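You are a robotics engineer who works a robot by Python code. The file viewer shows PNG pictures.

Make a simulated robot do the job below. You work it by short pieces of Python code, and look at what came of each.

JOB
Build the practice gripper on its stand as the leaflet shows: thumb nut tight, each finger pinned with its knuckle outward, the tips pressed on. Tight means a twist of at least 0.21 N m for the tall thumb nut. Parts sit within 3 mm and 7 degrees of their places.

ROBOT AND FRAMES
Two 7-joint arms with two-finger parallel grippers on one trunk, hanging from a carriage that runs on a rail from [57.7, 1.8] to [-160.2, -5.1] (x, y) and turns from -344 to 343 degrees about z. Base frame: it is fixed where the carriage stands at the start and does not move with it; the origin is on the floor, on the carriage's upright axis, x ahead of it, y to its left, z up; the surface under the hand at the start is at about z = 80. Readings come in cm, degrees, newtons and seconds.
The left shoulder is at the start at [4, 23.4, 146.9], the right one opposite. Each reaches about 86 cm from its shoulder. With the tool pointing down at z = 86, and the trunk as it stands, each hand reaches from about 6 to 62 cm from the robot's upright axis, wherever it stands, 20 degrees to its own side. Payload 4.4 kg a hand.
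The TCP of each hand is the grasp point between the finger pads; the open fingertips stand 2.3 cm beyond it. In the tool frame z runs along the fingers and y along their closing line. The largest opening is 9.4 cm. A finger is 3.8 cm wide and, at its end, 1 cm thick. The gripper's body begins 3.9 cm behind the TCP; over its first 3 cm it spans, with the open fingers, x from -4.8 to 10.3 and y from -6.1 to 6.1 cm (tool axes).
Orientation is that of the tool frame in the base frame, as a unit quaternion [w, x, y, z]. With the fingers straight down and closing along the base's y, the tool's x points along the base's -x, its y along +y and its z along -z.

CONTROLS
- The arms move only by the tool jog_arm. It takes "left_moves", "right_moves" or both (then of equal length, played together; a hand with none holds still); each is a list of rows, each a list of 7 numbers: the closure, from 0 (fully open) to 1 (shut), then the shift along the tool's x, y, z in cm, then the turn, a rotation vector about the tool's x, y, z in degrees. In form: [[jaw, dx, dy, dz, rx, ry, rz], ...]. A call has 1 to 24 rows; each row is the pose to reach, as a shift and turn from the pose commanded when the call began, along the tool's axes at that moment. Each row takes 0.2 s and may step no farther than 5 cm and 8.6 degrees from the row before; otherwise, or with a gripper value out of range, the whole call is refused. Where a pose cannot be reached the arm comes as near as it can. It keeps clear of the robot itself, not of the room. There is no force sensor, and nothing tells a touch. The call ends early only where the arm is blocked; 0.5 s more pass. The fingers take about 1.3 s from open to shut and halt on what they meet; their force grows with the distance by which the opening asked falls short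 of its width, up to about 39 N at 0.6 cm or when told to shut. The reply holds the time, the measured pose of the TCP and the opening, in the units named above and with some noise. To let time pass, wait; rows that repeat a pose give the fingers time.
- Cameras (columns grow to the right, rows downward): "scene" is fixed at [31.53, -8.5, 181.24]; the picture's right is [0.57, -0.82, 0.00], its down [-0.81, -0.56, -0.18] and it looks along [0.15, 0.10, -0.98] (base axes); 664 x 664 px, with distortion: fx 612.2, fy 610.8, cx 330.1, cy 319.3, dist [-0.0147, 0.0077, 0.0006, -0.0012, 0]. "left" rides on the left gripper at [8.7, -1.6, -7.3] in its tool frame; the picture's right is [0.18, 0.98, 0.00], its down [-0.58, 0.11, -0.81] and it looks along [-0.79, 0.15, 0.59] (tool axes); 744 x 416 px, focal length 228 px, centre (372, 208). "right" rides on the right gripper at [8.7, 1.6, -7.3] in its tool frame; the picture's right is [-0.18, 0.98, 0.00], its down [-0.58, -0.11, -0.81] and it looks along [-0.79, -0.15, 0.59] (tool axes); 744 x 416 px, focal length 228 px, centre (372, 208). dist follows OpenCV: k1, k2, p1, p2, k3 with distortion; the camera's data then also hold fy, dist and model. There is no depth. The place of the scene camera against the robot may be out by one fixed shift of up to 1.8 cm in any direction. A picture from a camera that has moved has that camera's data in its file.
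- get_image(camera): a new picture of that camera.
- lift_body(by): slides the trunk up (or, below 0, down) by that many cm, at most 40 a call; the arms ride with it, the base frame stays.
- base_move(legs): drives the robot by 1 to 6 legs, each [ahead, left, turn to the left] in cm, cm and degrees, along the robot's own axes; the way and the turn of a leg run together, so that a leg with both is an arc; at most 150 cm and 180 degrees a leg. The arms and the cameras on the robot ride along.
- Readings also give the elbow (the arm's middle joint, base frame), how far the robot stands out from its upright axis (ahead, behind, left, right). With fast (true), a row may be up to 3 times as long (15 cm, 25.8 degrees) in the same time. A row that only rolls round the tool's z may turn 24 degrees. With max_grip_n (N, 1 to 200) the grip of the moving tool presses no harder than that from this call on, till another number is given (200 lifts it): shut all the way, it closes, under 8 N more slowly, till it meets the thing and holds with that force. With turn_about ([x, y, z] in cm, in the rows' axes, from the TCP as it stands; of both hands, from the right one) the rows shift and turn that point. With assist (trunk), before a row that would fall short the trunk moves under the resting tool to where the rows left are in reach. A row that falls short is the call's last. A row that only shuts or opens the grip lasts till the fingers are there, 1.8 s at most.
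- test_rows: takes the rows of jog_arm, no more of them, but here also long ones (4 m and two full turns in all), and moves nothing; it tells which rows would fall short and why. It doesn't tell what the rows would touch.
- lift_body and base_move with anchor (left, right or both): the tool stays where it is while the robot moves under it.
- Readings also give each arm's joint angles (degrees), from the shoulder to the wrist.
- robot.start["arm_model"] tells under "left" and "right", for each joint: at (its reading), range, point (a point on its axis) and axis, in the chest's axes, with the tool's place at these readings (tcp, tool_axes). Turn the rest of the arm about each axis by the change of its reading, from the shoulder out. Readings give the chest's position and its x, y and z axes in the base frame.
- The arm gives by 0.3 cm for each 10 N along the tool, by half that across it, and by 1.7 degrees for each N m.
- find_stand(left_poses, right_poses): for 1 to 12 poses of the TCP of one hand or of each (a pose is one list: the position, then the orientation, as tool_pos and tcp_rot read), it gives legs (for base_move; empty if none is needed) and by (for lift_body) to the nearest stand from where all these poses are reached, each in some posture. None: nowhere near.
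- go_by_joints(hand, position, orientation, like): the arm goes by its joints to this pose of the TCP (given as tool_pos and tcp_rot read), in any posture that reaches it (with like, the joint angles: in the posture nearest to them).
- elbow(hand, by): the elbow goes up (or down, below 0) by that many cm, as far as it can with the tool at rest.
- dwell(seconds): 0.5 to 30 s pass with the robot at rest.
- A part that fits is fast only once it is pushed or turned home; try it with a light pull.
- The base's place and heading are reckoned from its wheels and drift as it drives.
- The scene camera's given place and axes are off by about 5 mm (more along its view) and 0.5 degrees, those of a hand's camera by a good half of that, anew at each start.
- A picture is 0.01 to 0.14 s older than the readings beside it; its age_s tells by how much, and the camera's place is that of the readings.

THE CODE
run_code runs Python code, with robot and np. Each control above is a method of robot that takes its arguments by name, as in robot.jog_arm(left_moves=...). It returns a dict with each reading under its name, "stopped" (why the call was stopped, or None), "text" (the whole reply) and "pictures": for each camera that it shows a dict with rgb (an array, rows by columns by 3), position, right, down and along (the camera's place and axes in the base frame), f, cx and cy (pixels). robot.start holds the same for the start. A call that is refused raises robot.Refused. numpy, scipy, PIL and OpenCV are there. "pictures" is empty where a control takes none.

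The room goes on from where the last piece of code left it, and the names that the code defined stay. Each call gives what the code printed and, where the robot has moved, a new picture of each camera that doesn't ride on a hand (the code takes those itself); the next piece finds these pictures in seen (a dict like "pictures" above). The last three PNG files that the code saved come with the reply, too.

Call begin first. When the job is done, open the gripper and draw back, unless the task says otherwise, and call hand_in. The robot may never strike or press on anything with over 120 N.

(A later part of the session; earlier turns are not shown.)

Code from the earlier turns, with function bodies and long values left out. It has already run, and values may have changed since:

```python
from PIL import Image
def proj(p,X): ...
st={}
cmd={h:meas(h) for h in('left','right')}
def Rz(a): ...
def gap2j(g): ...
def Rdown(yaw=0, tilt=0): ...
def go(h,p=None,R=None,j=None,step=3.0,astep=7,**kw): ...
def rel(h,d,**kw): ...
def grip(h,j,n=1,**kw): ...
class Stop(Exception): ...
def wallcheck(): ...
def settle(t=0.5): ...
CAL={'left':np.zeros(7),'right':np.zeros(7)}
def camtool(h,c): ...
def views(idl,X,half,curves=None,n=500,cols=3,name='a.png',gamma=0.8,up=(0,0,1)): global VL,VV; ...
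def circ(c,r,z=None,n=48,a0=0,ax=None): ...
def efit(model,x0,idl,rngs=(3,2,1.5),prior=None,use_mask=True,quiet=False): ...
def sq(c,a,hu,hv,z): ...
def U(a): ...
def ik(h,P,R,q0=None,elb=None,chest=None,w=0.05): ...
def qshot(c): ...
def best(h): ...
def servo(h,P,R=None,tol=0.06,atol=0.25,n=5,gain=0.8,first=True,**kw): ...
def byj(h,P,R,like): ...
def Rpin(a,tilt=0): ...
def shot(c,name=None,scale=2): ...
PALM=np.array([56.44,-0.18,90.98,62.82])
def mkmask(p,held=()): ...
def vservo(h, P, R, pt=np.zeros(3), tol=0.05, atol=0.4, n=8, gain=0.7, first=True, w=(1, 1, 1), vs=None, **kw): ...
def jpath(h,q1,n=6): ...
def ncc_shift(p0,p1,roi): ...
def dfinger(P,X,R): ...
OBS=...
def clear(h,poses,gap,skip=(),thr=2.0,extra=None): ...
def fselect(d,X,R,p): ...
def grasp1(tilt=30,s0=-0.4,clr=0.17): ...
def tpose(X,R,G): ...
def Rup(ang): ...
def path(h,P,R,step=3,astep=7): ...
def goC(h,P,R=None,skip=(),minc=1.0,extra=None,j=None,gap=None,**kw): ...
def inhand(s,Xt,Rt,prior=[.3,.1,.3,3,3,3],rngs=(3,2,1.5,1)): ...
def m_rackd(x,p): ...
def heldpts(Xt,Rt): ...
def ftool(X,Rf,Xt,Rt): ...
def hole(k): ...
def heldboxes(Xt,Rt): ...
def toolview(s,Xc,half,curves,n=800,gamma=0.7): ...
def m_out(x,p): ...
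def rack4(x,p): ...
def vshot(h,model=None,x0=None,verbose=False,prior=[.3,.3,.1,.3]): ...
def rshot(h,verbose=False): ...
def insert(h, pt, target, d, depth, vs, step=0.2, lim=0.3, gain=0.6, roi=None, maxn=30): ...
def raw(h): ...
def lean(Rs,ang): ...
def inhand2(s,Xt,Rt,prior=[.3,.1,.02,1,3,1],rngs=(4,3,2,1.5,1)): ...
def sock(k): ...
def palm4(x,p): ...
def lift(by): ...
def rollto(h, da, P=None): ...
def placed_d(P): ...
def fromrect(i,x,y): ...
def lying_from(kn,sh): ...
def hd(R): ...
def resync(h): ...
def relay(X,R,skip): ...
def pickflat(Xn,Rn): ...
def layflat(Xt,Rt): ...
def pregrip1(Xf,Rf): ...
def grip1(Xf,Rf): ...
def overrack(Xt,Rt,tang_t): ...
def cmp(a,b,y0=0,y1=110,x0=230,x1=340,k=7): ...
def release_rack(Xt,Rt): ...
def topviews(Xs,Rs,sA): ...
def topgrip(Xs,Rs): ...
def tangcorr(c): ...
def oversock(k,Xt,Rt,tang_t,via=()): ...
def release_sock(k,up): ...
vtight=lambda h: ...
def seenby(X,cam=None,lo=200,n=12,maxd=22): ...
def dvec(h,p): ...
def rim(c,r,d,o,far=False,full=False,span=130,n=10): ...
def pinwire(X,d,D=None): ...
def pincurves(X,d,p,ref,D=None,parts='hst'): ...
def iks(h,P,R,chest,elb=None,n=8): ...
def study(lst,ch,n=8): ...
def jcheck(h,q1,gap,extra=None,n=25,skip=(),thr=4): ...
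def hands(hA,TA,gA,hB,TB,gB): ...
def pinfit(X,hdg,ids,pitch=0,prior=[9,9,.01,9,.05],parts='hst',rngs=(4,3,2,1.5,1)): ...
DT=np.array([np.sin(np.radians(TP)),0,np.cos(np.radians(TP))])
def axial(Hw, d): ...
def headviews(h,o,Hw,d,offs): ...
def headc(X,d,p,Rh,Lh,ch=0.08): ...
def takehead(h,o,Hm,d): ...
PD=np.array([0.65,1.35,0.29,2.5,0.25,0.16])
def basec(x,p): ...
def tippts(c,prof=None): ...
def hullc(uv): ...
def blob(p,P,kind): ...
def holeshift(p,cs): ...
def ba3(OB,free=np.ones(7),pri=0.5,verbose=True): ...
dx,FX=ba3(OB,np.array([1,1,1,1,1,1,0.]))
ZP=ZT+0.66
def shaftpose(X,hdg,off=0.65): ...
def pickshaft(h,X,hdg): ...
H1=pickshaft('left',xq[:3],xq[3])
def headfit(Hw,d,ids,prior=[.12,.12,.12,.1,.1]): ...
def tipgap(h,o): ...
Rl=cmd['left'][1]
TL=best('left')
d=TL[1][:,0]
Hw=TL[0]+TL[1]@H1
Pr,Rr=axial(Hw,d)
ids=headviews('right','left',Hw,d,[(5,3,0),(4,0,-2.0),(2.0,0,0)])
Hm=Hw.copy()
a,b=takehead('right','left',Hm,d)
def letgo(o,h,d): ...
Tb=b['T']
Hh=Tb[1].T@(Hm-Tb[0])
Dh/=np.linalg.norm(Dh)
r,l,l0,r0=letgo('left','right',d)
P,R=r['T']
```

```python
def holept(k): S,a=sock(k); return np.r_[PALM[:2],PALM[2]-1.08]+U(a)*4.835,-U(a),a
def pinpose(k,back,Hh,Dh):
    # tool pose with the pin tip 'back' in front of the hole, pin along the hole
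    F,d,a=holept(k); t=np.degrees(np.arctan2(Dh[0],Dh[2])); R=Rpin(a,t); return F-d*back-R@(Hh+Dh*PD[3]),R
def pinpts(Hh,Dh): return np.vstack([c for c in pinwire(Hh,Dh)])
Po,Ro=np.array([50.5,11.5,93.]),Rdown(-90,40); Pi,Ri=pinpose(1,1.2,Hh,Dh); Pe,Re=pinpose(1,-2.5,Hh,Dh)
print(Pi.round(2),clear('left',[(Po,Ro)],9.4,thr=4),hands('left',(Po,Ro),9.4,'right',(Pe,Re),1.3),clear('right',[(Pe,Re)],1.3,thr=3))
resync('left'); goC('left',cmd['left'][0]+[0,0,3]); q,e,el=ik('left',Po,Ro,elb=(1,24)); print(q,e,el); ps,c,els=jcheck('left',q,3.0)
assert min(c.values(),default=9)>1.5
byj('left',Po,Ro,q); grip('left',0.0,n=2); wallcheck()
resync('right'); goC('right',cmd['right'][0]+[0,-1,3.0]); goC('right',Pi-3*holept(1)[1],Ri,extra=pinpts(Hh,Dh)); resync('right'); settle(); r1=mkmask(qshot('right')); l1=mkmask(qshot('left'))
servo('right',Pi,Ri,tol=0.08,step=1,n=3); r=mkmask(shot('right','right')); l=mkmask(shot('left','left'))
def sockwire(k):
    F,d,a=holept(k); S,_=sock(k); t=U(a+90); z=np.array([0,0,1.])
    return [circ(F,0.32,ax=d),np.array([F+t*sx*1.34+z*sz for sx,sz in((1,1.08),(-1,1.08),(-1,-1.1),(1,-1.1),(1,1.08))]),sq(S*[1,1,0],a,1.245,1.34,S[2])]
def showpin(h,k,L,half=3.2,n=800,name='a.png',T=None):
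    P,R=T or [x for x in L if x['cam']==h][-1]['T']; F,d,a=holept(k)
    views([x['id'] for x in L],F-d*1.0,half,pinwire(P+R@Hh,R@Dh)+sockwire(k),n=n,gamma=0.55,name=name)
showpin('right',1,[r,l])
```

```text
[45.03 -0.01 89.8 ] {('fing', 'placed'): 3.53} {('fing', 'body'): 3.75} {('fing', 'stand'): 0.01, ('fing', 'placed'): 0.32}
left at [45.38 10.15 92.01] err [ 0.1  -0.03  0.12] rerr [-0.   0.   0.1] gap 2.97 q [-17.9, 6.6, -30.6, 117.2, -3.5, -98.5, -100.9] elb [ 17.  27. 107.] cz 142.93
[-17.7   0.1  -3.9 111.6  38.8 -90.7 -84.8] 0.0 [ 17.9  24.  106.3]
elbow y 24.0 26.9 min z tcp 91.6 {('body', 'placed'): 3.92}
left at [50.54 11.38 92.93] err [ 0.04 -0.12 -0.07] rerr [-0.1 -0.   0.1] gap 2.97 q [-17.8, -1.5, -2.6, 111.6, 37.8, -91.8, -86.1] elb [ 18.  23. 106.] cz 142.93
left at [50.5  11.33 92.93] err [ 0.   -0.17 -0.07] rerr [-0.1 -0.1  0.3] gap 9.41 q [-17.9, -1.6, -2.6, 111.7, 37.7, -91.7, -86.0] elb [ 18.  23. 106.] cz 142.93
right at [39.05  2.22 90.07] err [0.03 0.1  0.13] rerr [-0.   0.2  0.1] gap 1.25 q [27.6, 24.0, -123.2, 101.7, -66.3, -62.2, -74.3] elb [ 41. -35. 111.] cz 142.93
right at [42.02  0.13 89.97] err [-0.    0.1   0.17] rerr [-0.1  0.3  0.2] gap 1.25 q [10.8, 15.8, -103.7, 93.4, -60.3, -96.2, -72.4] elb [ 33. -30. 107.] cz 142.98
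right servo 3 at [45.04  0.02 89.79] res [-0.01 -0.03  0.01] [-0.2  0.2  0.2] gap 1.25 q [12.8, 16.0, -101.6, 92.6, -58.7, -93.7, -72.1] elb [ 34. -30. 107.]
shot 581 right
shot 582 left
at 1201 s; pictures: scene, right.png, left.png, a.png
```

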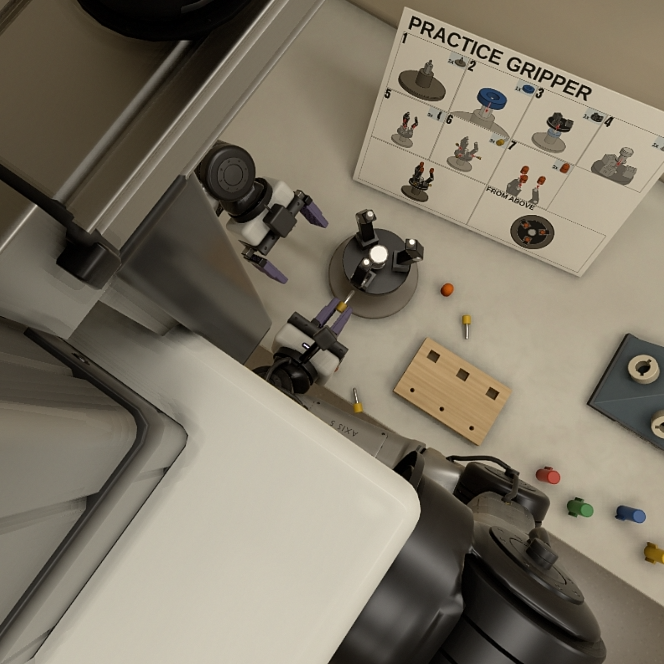

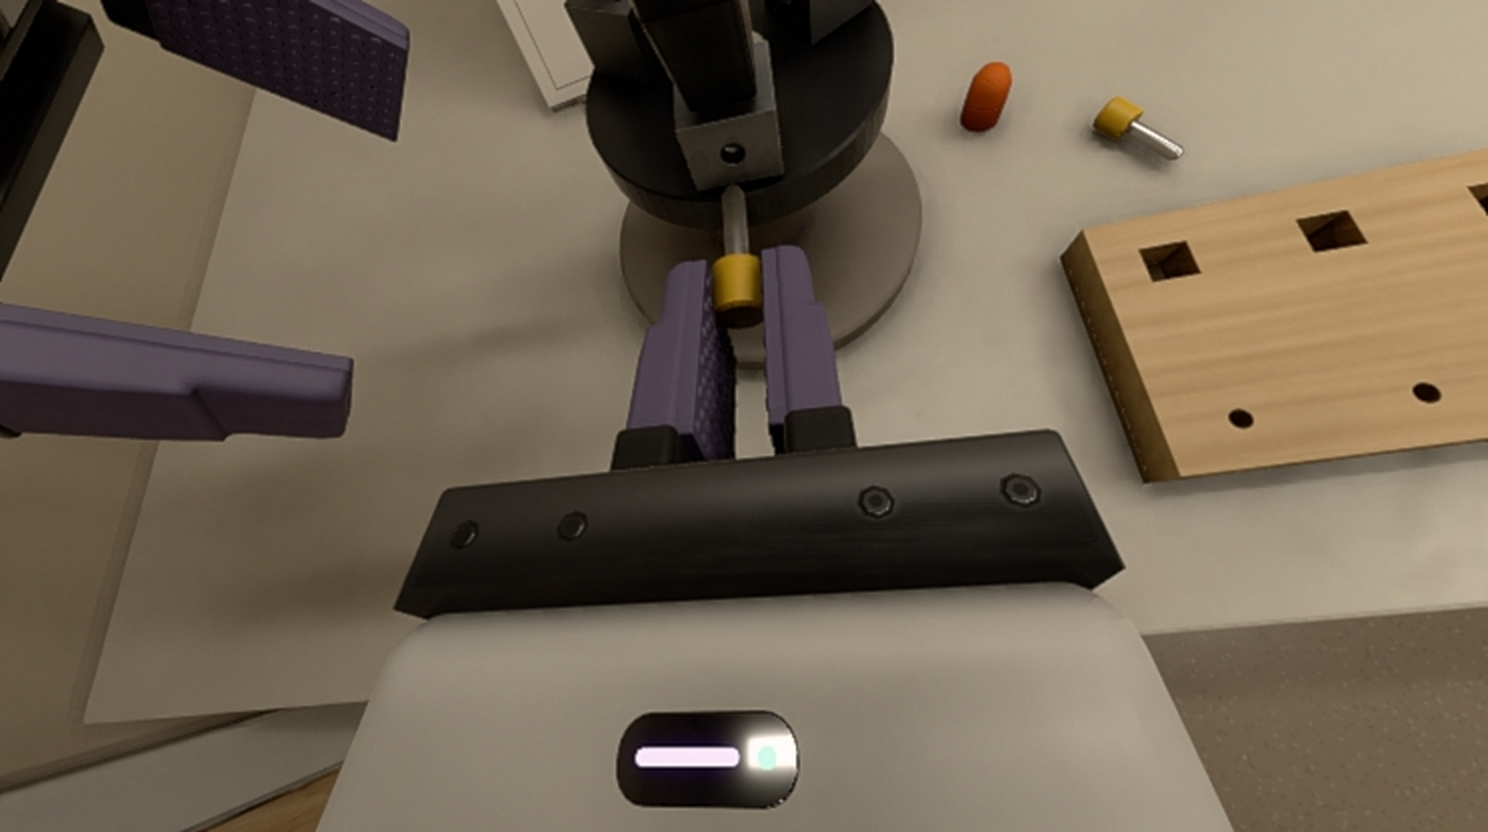

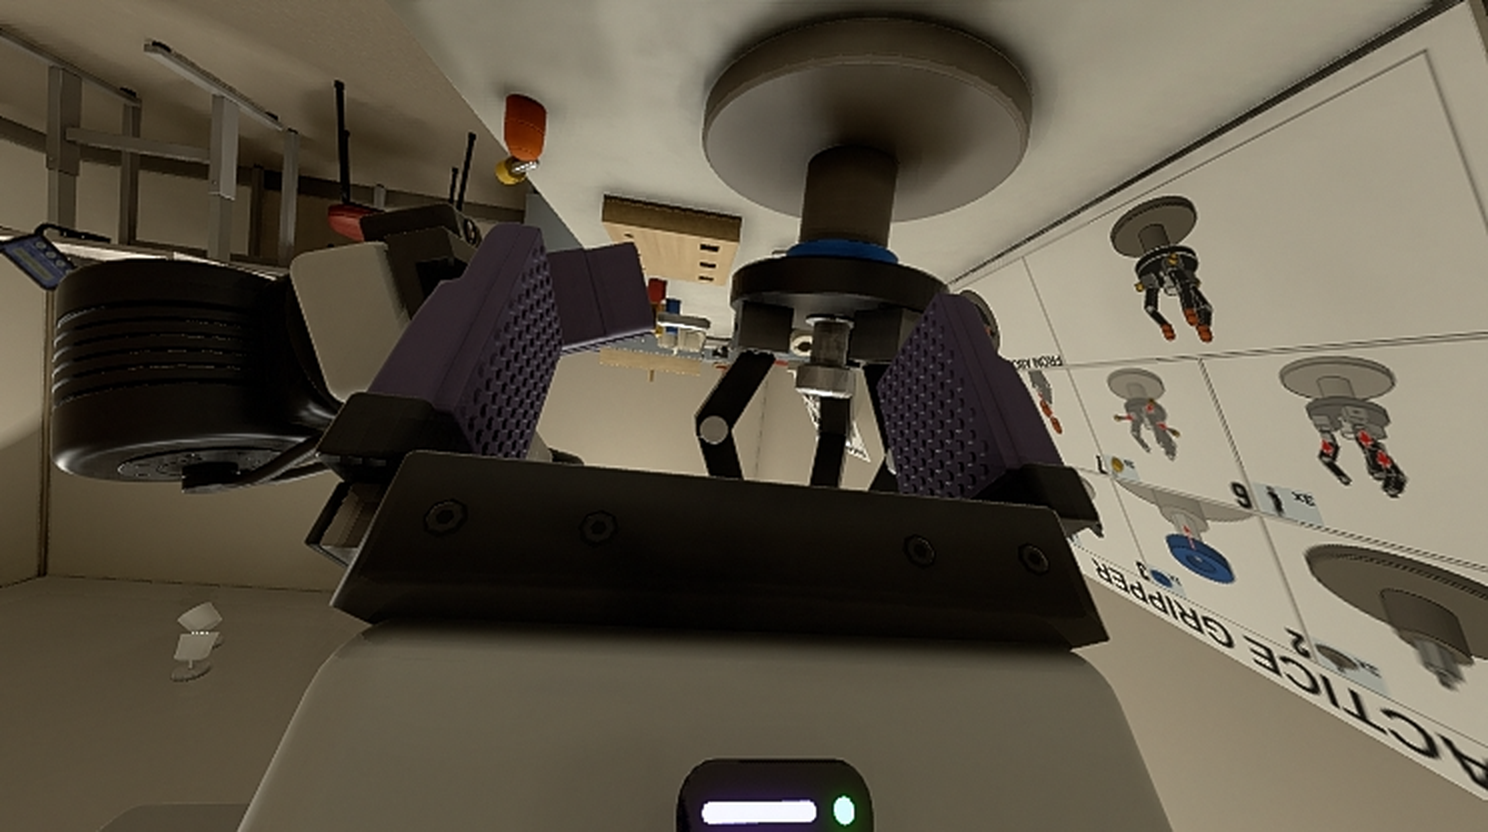

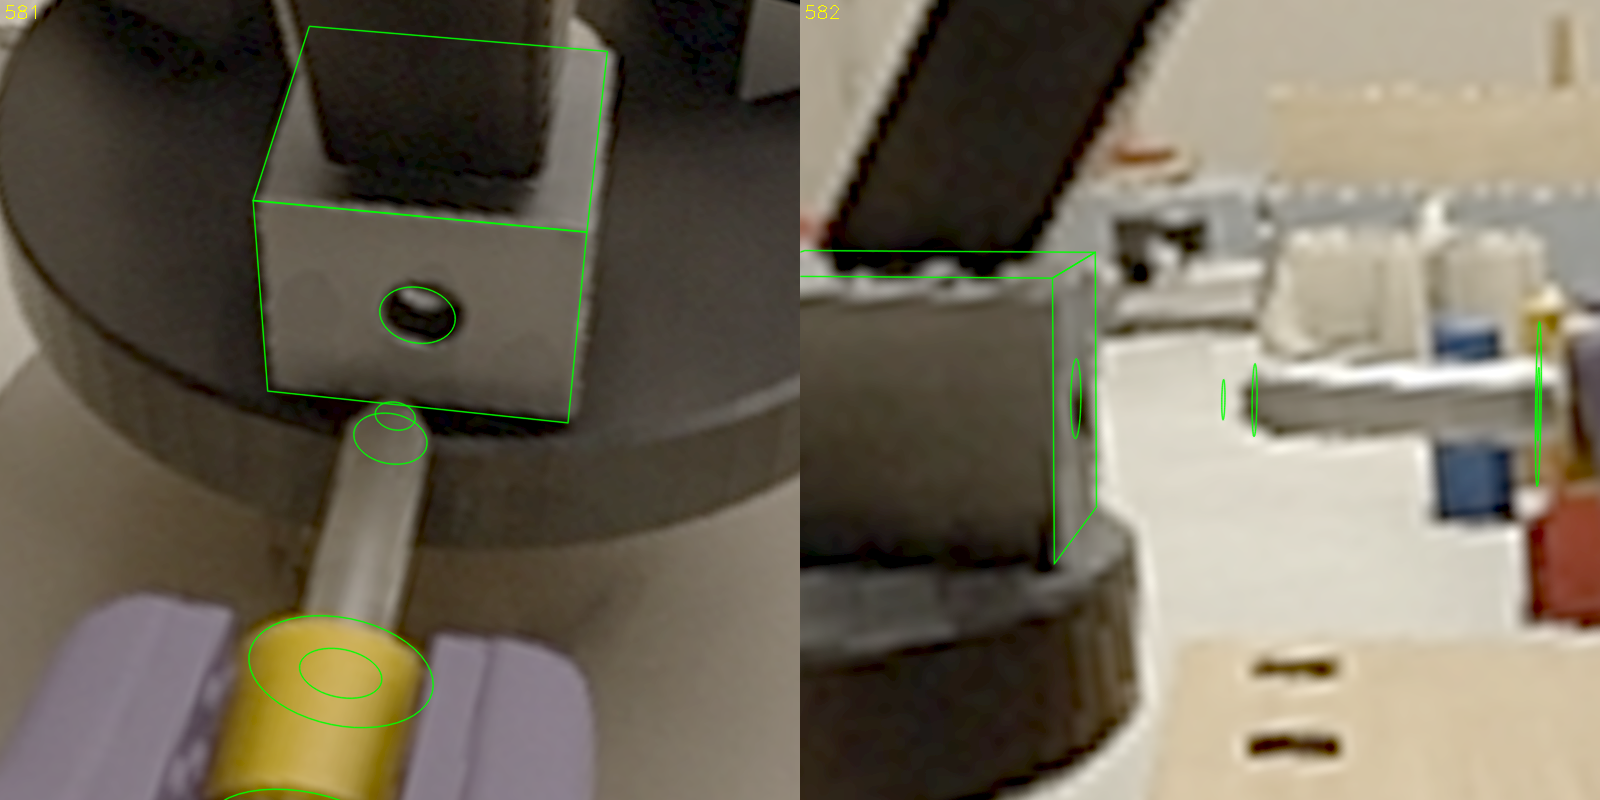

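```python
Hh=Hh-Dh*0.12; ptip=Hh+Dh*PD[3]; F,d,ang=holept(1); Ft=F+[0,-0.06,-0.06]
def look(h,o,k,name='a.png'):
    a=mkmask(qshot(h)); b=mkmask(qshot(o)); showpin(h,k,[a,b],name=name,n=700); P,R=a['T']; F,d,_=holept(k); e=P+R@ptip-Ft
    print('tip depth',round(e@d,2),'side',(e-d*(e@d)).round(2),'cmd-meas',(cmd[h][0]-P).round(2),'ids',a['id'],b['id']); return a,b
s=vservo('right',Ft-0.2*d,Ri,ptip,vs=raw,tol=0.05,gain=0.6,step=0.5)
a,b=look('right','left',1)
```

```text
right vservo 7 shot 590 res [ 0.03 -0.   -0.03] [-0.2  0.2 -0.3] corr [0. 0. 0. 0.] q [13.6, 16.4, -100.9, 92.6, -58.1, -92.2, -72.2] elb [ 35. -31. 107.]
tip depth -0.23 side [0.   0.   0.03] cmd-meas [-0.05 -0.04  0.12] ids 591 592
at 1210 s; pictures: scene, a.png
```

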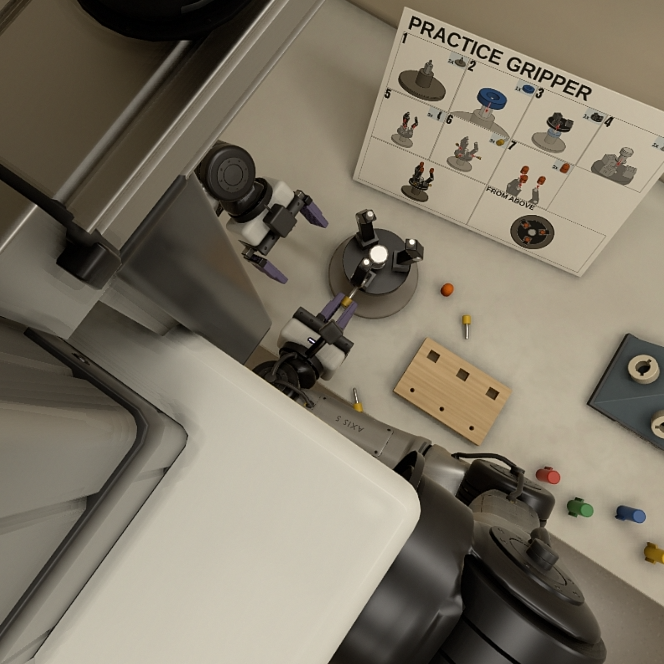

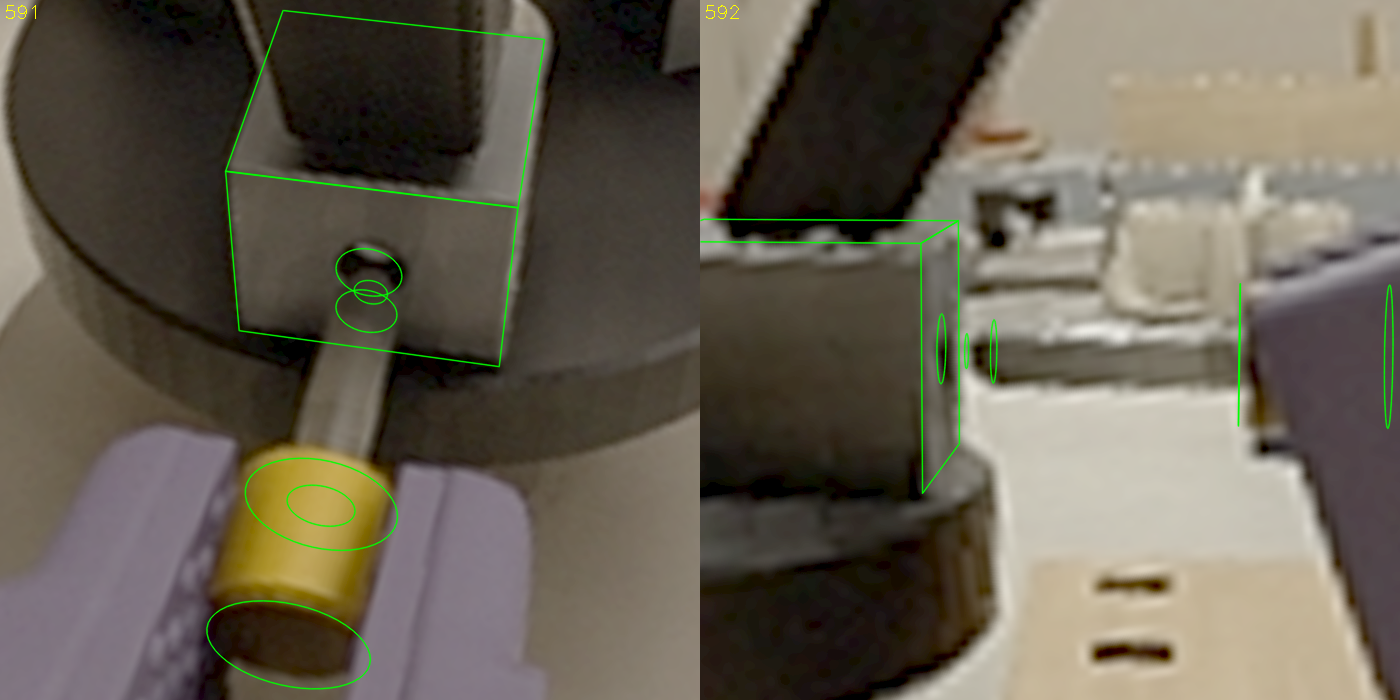

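```python
def standroi(o,X=None,w=14):
    u,v=np.ravel(proj(o,np.r_[PALM[:2],91.5] if X is None else X)); return (int(u)-w,int(v)-w,int(u)+w,int(v)+w)
def pinin(h,o,k,depth,step=0.2,lim=0.25,gain=0.5,mv=0.07,maxn=20,o0=None,roi=None):
    F,d,_=holept(k); s=raw(h); o0=o0 or qshot(o); roi=roi or standroi(o0); ppc=228/((np.r_[PALM[:2],91]-o0['position'])@o0['along'])
    P,R=s['T']; p=P+R@ptip; off=(P-cmd[h][0])@d; s0=s; hu,hv=np.ravel(proj(camtool(h,CAL[h]),Hh-Dh*0.9)).astype(int); hroi=(hu-9,hv-12,hu+9,hv+16)
    for n in range(maxn):
        rem=depth-(p-Ft)@d
        if rem<0.06: return True
        e=Ft-p; e-=d*(e@d); go(h,cmd[h][0]+d*min(step,rem)+gain*np.clip(e,-.1,.1)*(np.linalg.norm(e)>0.05),quiet=True); settle()
        s=raw(h); oo=qshot(o); P,R=s['T']; p=P+R@ptip; lag=off-(P-cmd[h][0])@d; e=p-Ft; m=ncc_shift(o0,oo,roi)
        print(s['id'],'depth',round(e@d,2),'side',(e-d*(e@d)).round(2),'lag',round(lag,2),'stand',(m[:2]/ppc).round(2),m[2],'slip',ncc_shift(s0,s,hroi)[:2])
        if lag>lim or np.linalg.norm(m[:2])/ppc>mv: print('contact'); return False
    return False
o0=b; ok=pinin('right','left',1,1.9,o0=o0)
a,b=look('right','left',1)
```

```text
594 depth -0.01 side [ 0.    0.08 -0.02] lag -0.02 stand [ 0.   -0.01] 1.0 slip [-0.01 -0.01]
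596 depth 0.17 side [ 0.    0.04 -0.05] lag 0.0 stand [ 0.   -0.01] 1.0 slip [-0.01 -0.02]
598 depth 0.45 side [-0.   -0.03 -0.02] lag -0.08 stand [ 0.   -0.01] 1.0 slip [0.05 0.03]
600 depth 0.68 side [-0.   -0.06 -0.01] lag -0.11 stand [ 0.   -0.01] 1.0 slip [0.11 0.06]
602 depth 0.81 side [-0.   -0.07  0.01] lag -0.04 stand [ 0.   -0.01] 1.0 slip [0.21 0.12]
604 depth 0.98 side [-0.   -0.01 -0.05] lag -0.0 stand [ 0.   -0.01] 1.0 slip [0.3  0.18]
606 depth 1.13 side [ 0.    0.02 -0.05] lag 0.04 stand [ 0.   -0.01] 1.0 slip [0.35 0.08]
608 depth 1.41 side [-0.   -0.04  0.02] lag -0.03 stand [ 0.   -0.01] 1.0 slip [ 0.33 -0.09]
610 depth 1.57 side [0.   0.01 0.03] lag 0.0 stand [ 0.03 -0.  ] 0.97 slip [ 0.34 -0.12]
612 depth 1.86 side [0.   0.05 0.04] lag -0.09 stand [ 0. -0.] 0.99 slip [ 0.41 -0.09]
tip depth 1.86 side [0.   0.05 0.04] cmd-meas [-0.14 -0.09  0.16] ids 614 615
at 1221 s; pictures: scene, a.png
```

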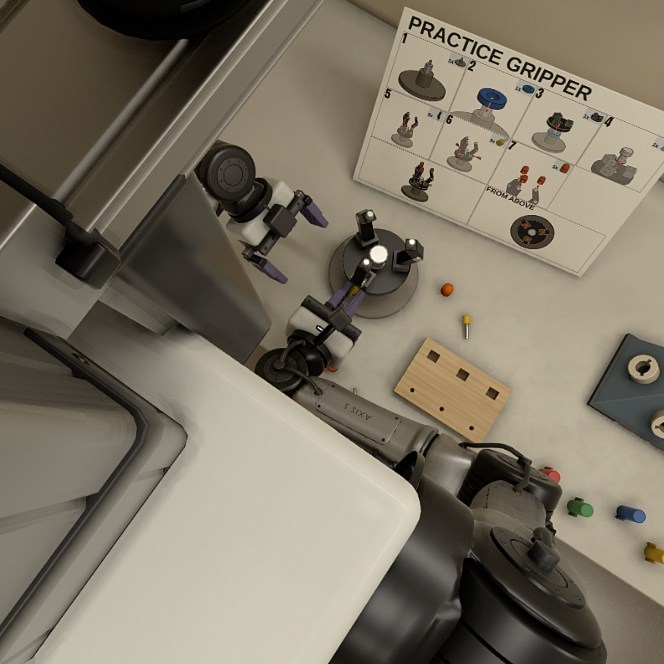

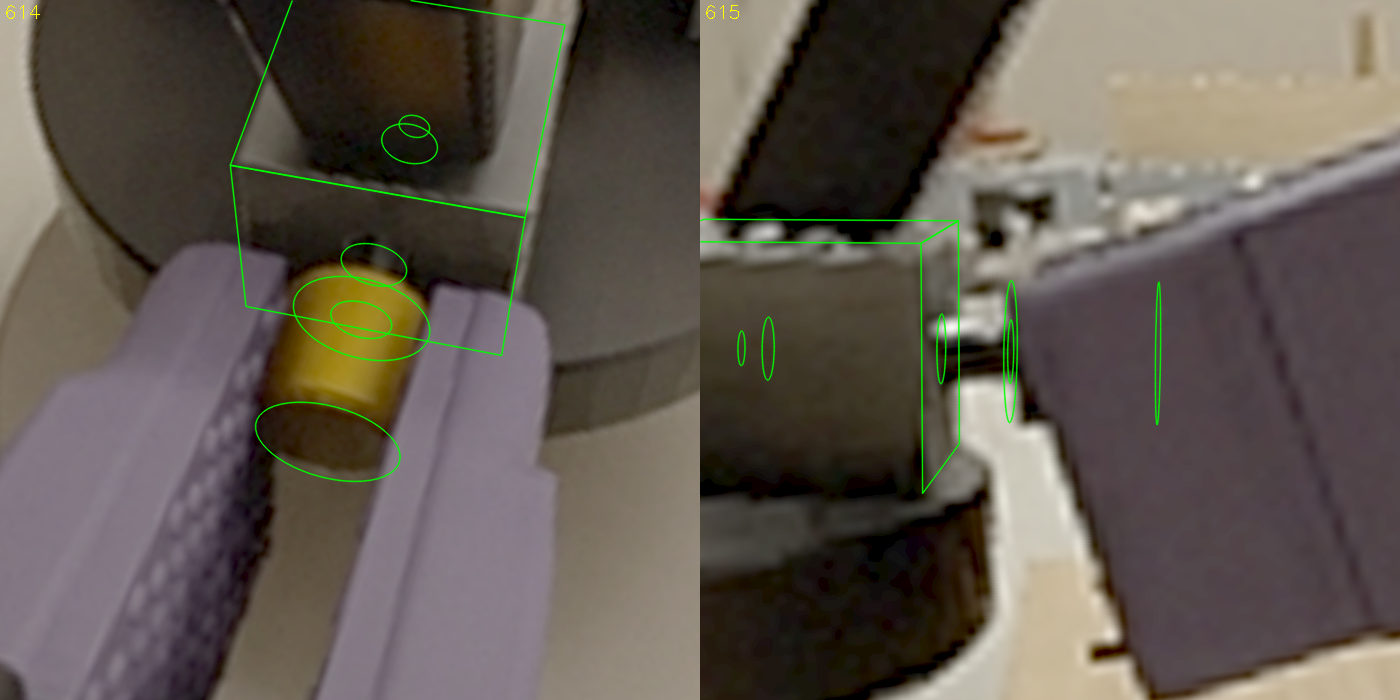

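```python
ok=pinin('right','left',1,2.85,step=0.15,lim=0.22,gain=0.2,o0=o0,mv=0.06)
a,b=look('right','left',1)
```

```text
617 depth 2.03 side [-0.   -0.05  0.04] lag -0.01 stand [ 0.   -0.01] 1.0 slip [ 0.14 -0.03]
619 depth 2.1 side [0.   0.06 0.04] lag 0.06 stand [ 0.   -0.01] 1.0 slip [ 0.08 -0.07]
621 depth 2.28 side [-0.   -0.03  0.04] lag 0.03 stand [ 0.   -0.01] 1.0 slip [ 0.16 -0.04]
623 depth 2.41 side [-0.   -0.03  0.03] lag 0.05 stand [ 0.   -0.01] 1.0 slip [ 0.21 -0.01]
625 depth 2.46 side [0.   0.04 0.03] lag 0.16 stand [0.01 0.  ] 0.98 slip [0.1  0.01]
627 depth 2.51 side [-0.   -0.01 -0.01] lag 0.25 stand [0.06 0.02] 0.94 slip [0.09 0.01]
contact
tip depth 2.51 side [-0.   -0.01 -0.01] cmd-meas [ 0.11 -0.04  0.18] ids 629 630
at 1226 s; pictures: scene, a.png
```

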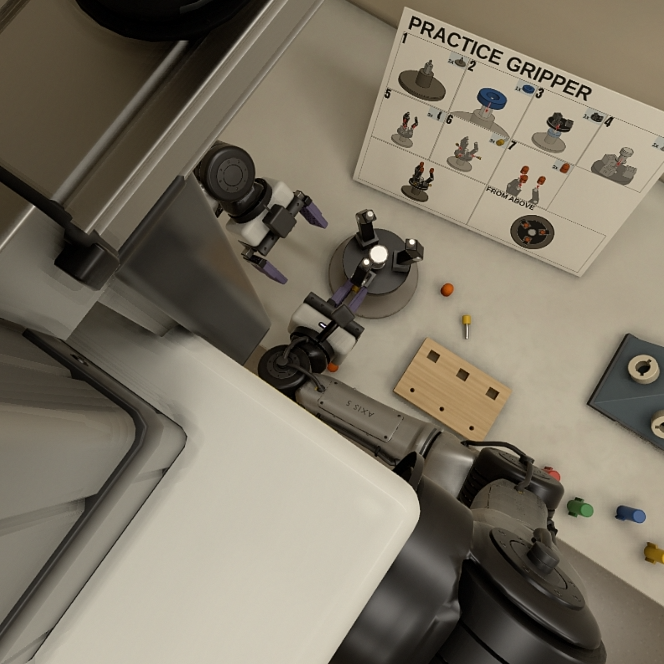

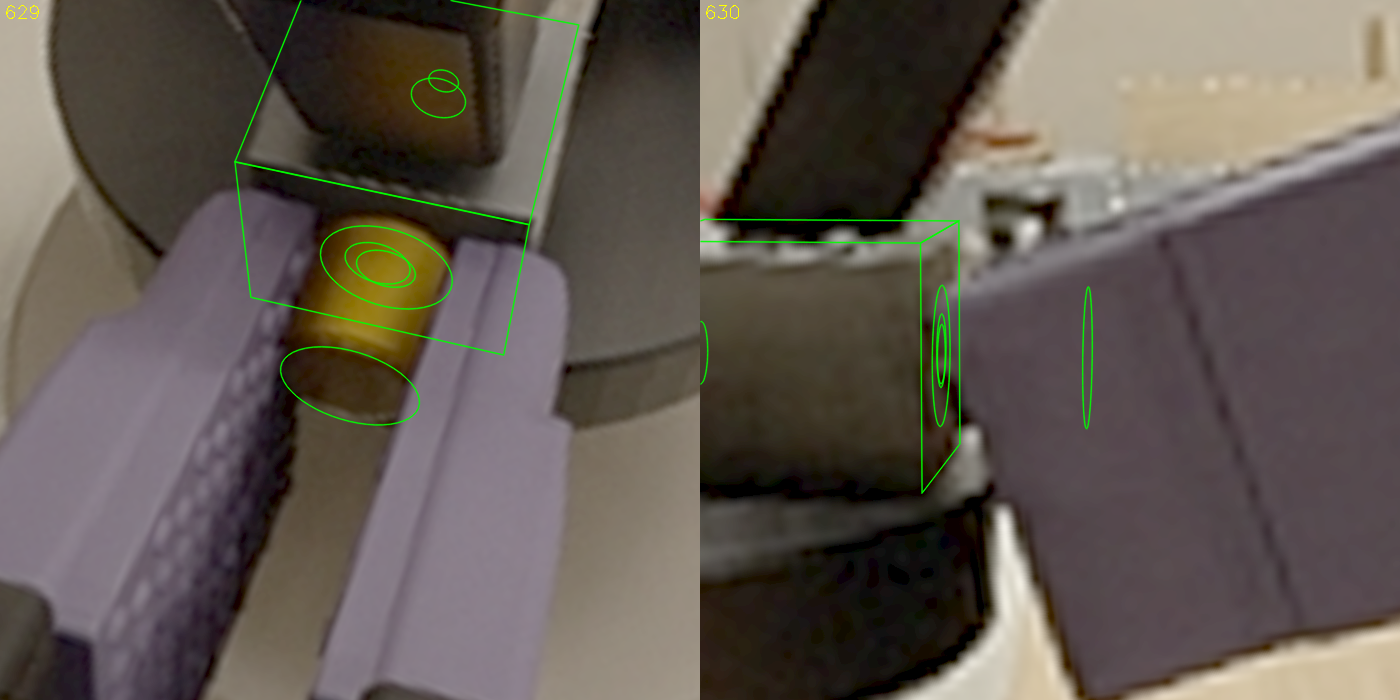

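```python
rel('right',-0.25*d,quiet=True); settle(); grip('right',gap2j(2.8),n=4,max_grip_n=10); settle(); resync('right'); rel('right',-2.5*d,step=0.8); settle()
def lookhome(h,o,k,name='a.png'):
    a=mkmask(qshot(h)); b=mkmask(qshot(o)); F,d,_=holept(k)
    views([a['id'],b['id']],F-d*0.3,2.8,None,n=700,gamma=0.5,name=name); A=np.array(Image.open(name))
    views([a['id'],b['id']],F-d*0.3,2.8,pinwire(F,d)[:2]+sockwire(k),n=700,gamma=0.5,name=name); Image.fromarray(np.vstack([A,np.array(Image.open(name))])).save(name); return a,b
a,b=lookhome('right','left',1); print('stand moved px',ncc_shift(o0,b,standroi(o0)))
```

```text
right at [48.82 -0.08 89.76] err [ 0.1   0.11 -0.14] rerr [ 0.3 -0.3  0.1] gap 2.82 q [16.1, 16.3, -100.1, 91.8, -55.7, -90.4, -72.0] elb [ 36. -31. 107.] cz 142.99
right at [46.35  0.03 89.8 ] err [0.04 0.09 0.05] rerr [-0.   0.1  0.1] gap 2.82 q [14.0, 16.2, -101.1, 92.5, -57.6, -92.2, -72.2] elb [ 35. -30. 107.] cz 142.99
stand moved px [ 0.01 -0.06  1.  ]
at 1231 s; pictures: scene, a.png
```

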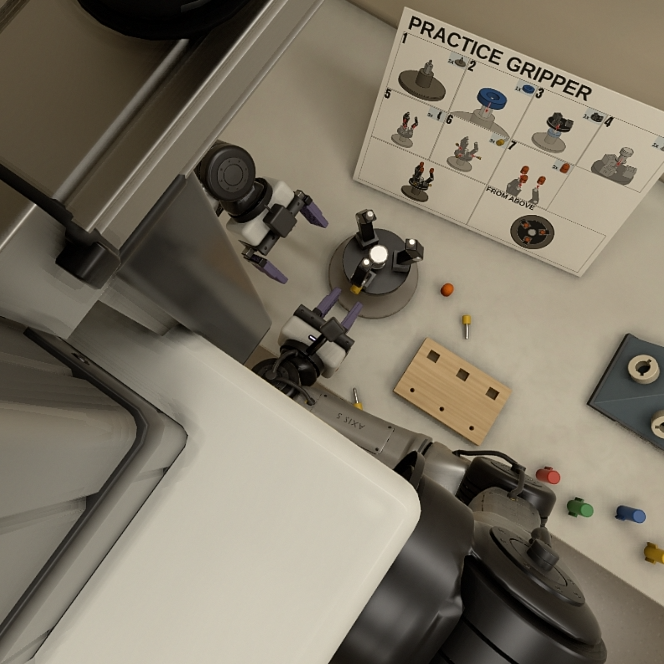

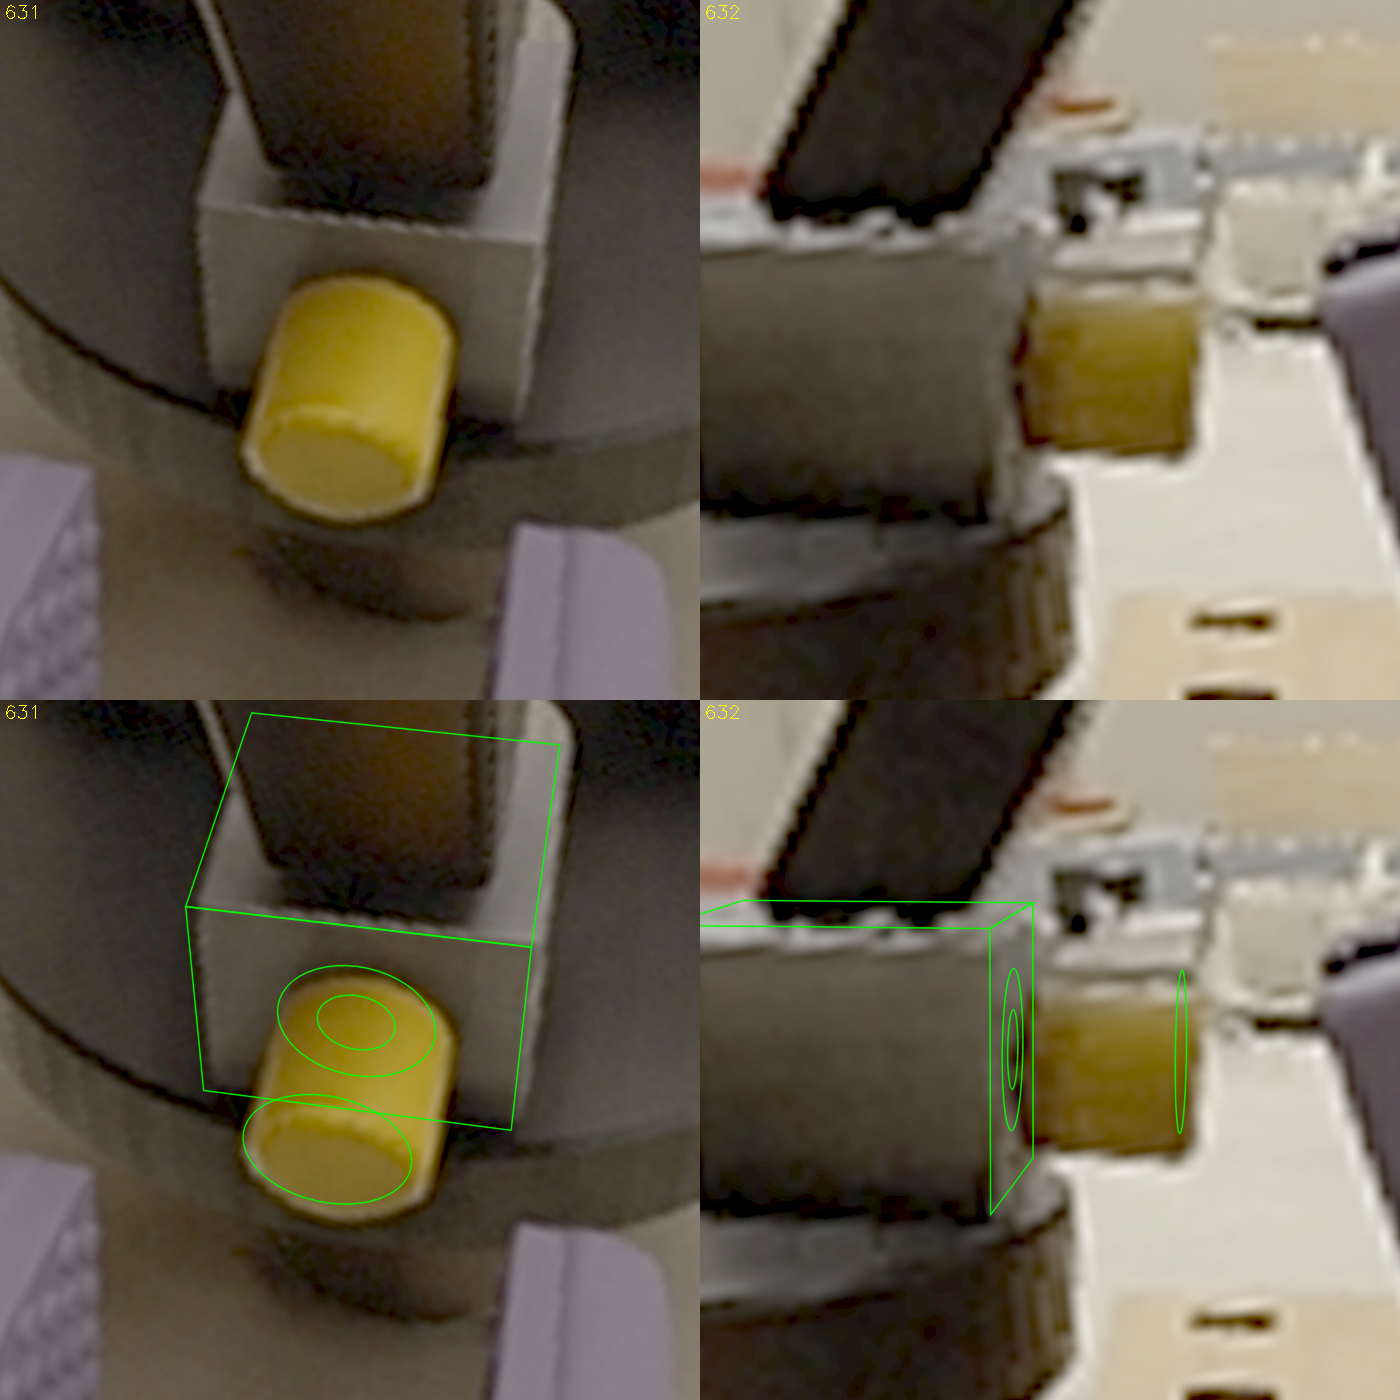

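```python
def presspin(h,o,k,bias,lim=0.4,o0=None,mv=0.15):
    F,d,_=holept(k); R=cmd[h][1]; pt=np.array([1.9,0,2.28]); tg=F+bias-d*PD[1]
    grip(h,1.0,max_grip_n=20); s=vservo(h,tg-0.6*d,R,pt,vs=raw,tol=0.08,n=3,step=0.6); o0=o0 or qshot(o); roi=standroi(o0); ppc=228/((np.r_[PALM[:2],91]-o0['position'])@o0['along'])
    off=(s['T'][0]-cmd[h][0])@d; lag=0
    for n in range(12):
        go(h,cmd[h][0]+0.15*d,quiet=True); settle(); s=raw(h); oo=qshot(o); P,R=s['T']; lag=off-(P-cmd[h][0])@d; e=P+R@pt-tg; m=ncc_shift(o0,oo,roi)
        print(s['id'],'tip past nominal',round(e@d,2),'side',(e-d*(e@d)).round(2),'lag',round(lag,2),'stand',(m[:2]/ppc).round(2),m[2])
        if lag>lim or np.linalg.norm(m[:2])/ppc>mv: break
    rel(h,-(lag+1.8)*d,step=0.6); grip(h,gap2j(2.8),n=3); settle(); resync(h)
a0,b0=a,b
presspin('right','left',1,np.array([0,-0.08,-0.08]),o0=o0)
a,b=lookhome('right','left',1); print('stand moved px',ncc_shift(o0,b,standroi(o0)),'head moved px',ncc_shift(b0,b,standroi(b0,F-d*1.0,7)))
```

```text
right at [46.49 -0.06 89.81] err [ 0.17 -0.01  0.06] rerr [-0.  -0.  -0.1] gap 0.0 q [14.1, 16.3, -101.0, 92.5, -57.6, -92.2, -72.1] elb [ 35. -30. 107.] cz 142.99
right vservo 3 shot 636 res [0.02 0.05 0.01] [ 0.1 -0.   0. ] corr [0. 0. 0. 0.] q [14.1, 16.0, -100.8, 90.5, -57.5, -91.1, -70.9] elb [ 35. -30. 107.]
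637 tip past nominal -0.54 side [ 0.    0.03 -0.01] lag 0.07 stand [ 0.   -0.01] 1.0
639 tip past nominal -0.39 side [0.   0.04 0.01] lag 0.07 stand [ 0.   -0.01] 1.0
641 tip past nominal -0.3 side [-0.   -0.02 -0.04] lag 0.13 stand [ 0.   -0.01] 1.0
643 tip past nominal -0.16 side [-0.   -0.03 -0.03] lag 0.14 stand [ 0.01 -0.  ] 0.99
645 tip past nominal -0.09 side [-0.   -0.03  0.01] lag 0.22 stand [0.02 0.  ] 0.97
647 tip past nominal -0.02 side [ 0.    0.03 -0.1 ] lag 0.3 stand [0.07 0.02] 0.93
649 tip past nominal -0.02 side [-0.   -0.06 -0.12] lag 0.45 stand [0.08 0.03] 0.92
right at [45.57 -0.02 88.94] err [-0.1   0.03  0.02] rerr [-0.   0.1  0. ] gap 0.0 q [13.5, 15.7, -102.0, 90.7, -58.0, -92.5, -70.6] elb [ 34. -30. 107.] cz 142.89
right at [45.59 -0.02 88.97] err [-0.09  0.04  0.04] rerr [-0. -0.  0.] gap 2.81 q [13.5, 15.7, -102.0, 90.7, -58.1, -92.5, -70.6] elb [ 34. -30. 107.] cz 142.89
stand moved px [ 0.01 -0.06  1.  ] head moved px [0.4  0.12 0.96]
at 1247 s; pictures: scene, a.png
```

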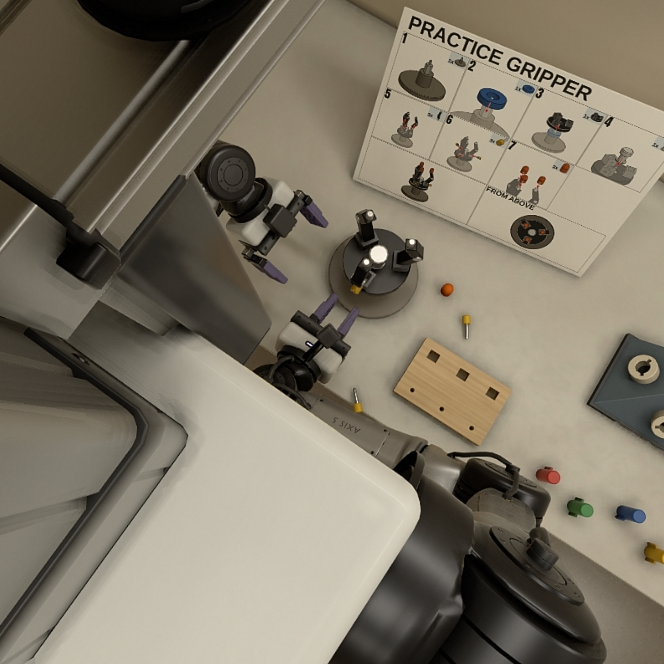

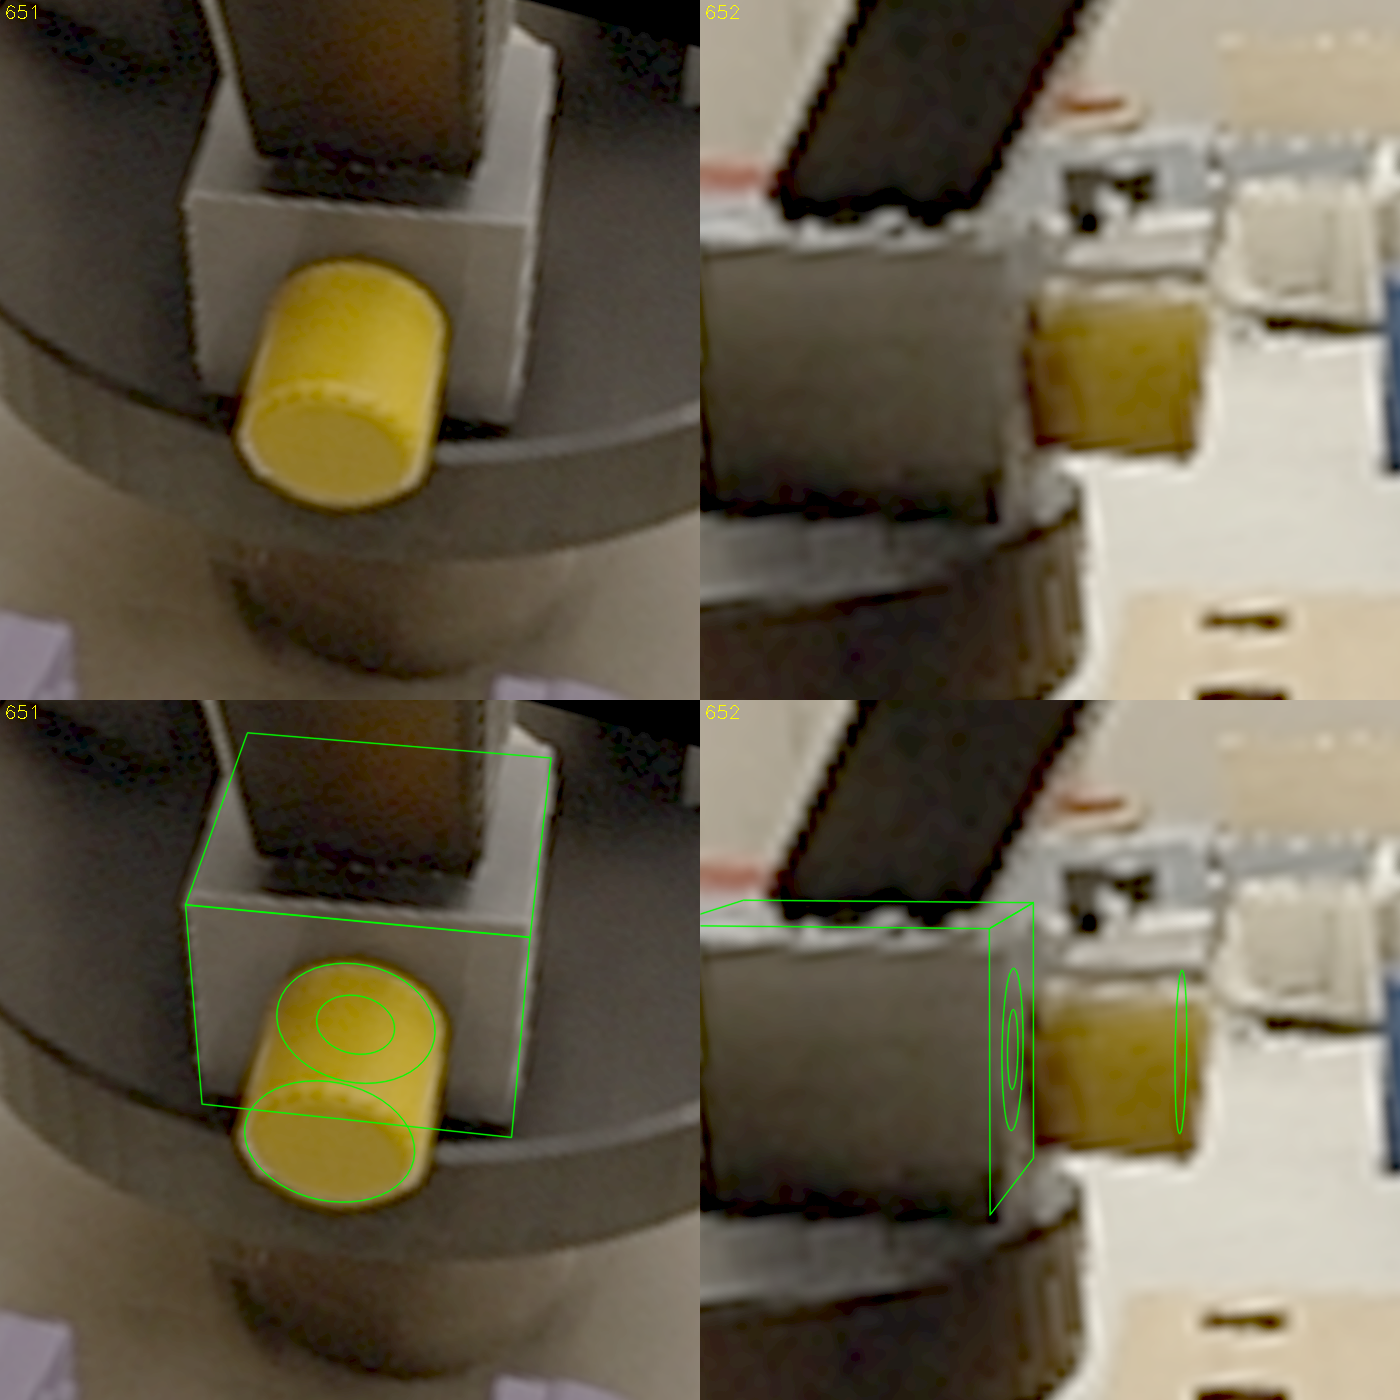

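```python
PINNED=[1]
def pins_d(P):
    out=np.full(len(P),99.)
    for k in PINNED:
        F,d,_=holept(k); out=np.minimum(out,np.linalg.norm(P-(F-0.7*d),axis=1)-0.95)
    return out
OBS['pins']=pins_d
PIN2=(np.r_[(FX['pin2']+0.67*U(41))[:2],ZP],41.); PIN3=(np.r_[(FX['pin3']+0.67*U(212.5))[:2],ZP],212.5)
resync('right'); goC('right',[42,-2,92],Rpin(190,20),minc=1.5); goC('right',[40,-26,94],Rpin(228,22),minc=2)
Pg,Rg=shaftpose(*PIN2); print(Pg,clear('left',[(Pg,Rg)],2.0,thr=4),hands('left',(Pg,Rg),2,'right',cmd['right'],2.8))
resync('left'); grip('left',gap2j(2.1),n=3)
for ey in(20,22):
    q,e,el=ik('left',Pg+[0,0,9],Rg,[-5,-2,-65,100,-6,-92,-75],elb=(1,ey)); print(q,e,el); jcheck('left',q,2.1)
jpath('left',q)
```

```text
right at [41.98 -2.12 91.87] err [-0.02 -0.12 -0.13] rerr [-0.1  0.2 -0.2] gap 2.81 q [14.6, 23.2, -107.7, 102.4, -61.8, -89.8, -75.4] elb [ 35. -35. 108.] cz 142.89
right at [ 39.65 -26.1   94.05] err [-0.35 -0.1   0.05] rerr [-0.4 -0.   0. ] gap 2.81 q [31.9, 65.6, -124.7, 110.6, -100.7, -51.4, -44.6] elb [ 34. -56. 127.] cz 142.84
[39.07511525 -8.40862236 82.42      ] {('fing', 'table'): 0.1, ('fing', 'tip2'): 1.06, ('cam', 'pins'): 2.01, ('cam', 'placed'): 2.61, ('fing', 'rack'): 2.86, ('body', 'tip2'): 2.93, ('cam', 'stand'): 3.14, ('body', 'rack'): 3.79} {}
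left at [50.5  11.42 93.04] err [ 0.07 -0.01  0.1 ] rerr [ 0.  -0.  -0.1] gap 2.11 q [-17.8, -1.5, -2.7, 111.8, 37.7, -91.8, -85.9] elb [ 18.  23. 106.] cz 142.85
[ -7.3  -2.1 -61.4 100.7  -7.5 -98.9 -79.2] 0.0 [ 23.   20.  105.6]
elbow y 20.0 23.0 min z tcp 91.3 {('body', 'placed'): -0.84, ('fing', 'placed'): 0.18, ('fing', 'pins'): 0.67, ('cam', 'placed'): 0.94, ('fing', 'stand'): 1.52, ('body', 'stand'): 2.06, ('wrist', 'placed'): 2.35, ('body', 'pins'): 2.41}
[ -0.4   1.1 -68.7 100.7   0.1 -99.5 -70.4] 0.0 [ 27.2  22.  105.4]
elbow y 21.9 23.0 min z tcp 91.5 {('body', 'placed'): -0.79, ('fing', 'placed'): -0.56, ('fing', 'pins'): -0.07, ('fing', 'stand'): 0.66, ('cam', 'placed'): 0.82, ('body', 'stand'): 2.25, ('wrist', 'placed'): 2.8, ('body', 'pins'): 3.5}
   [50.5 11.4 93. ] z [ 0.   -0.64 -0.77] elb [ 18.  23. 106.] wrist [ 50.  22. 105.]
   [49.6  5.1 92.9] z [-0.12 -0.56 -0.82] elb [ 20.  23. 106.] wrist [ 52.  14. 106.]
   [47.7 -0.2 92.8] z [-0.19 -0.44 -0.88] elb [ 22.  22. 106.] wrist [ 51.   7. 107.]
   [45.1 -4.2 92.6] z [-0.19 -0.29 -0.94] elb [ 24.  22. 105.] wrist [ 48.   0. 108.]
   [42.1 -7.  92.1] z [-0.13 -0.13 -0.98] elb [ 26.  22. 105.] wrist [ 44.  -5. 108.]
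   [39.1 -8.4 91.5] z [-0. -0. -1.] elb [ 27.  22. 105.] wrist [ 39.  -8. 108.]
at 1254 s; pictures: scene
```

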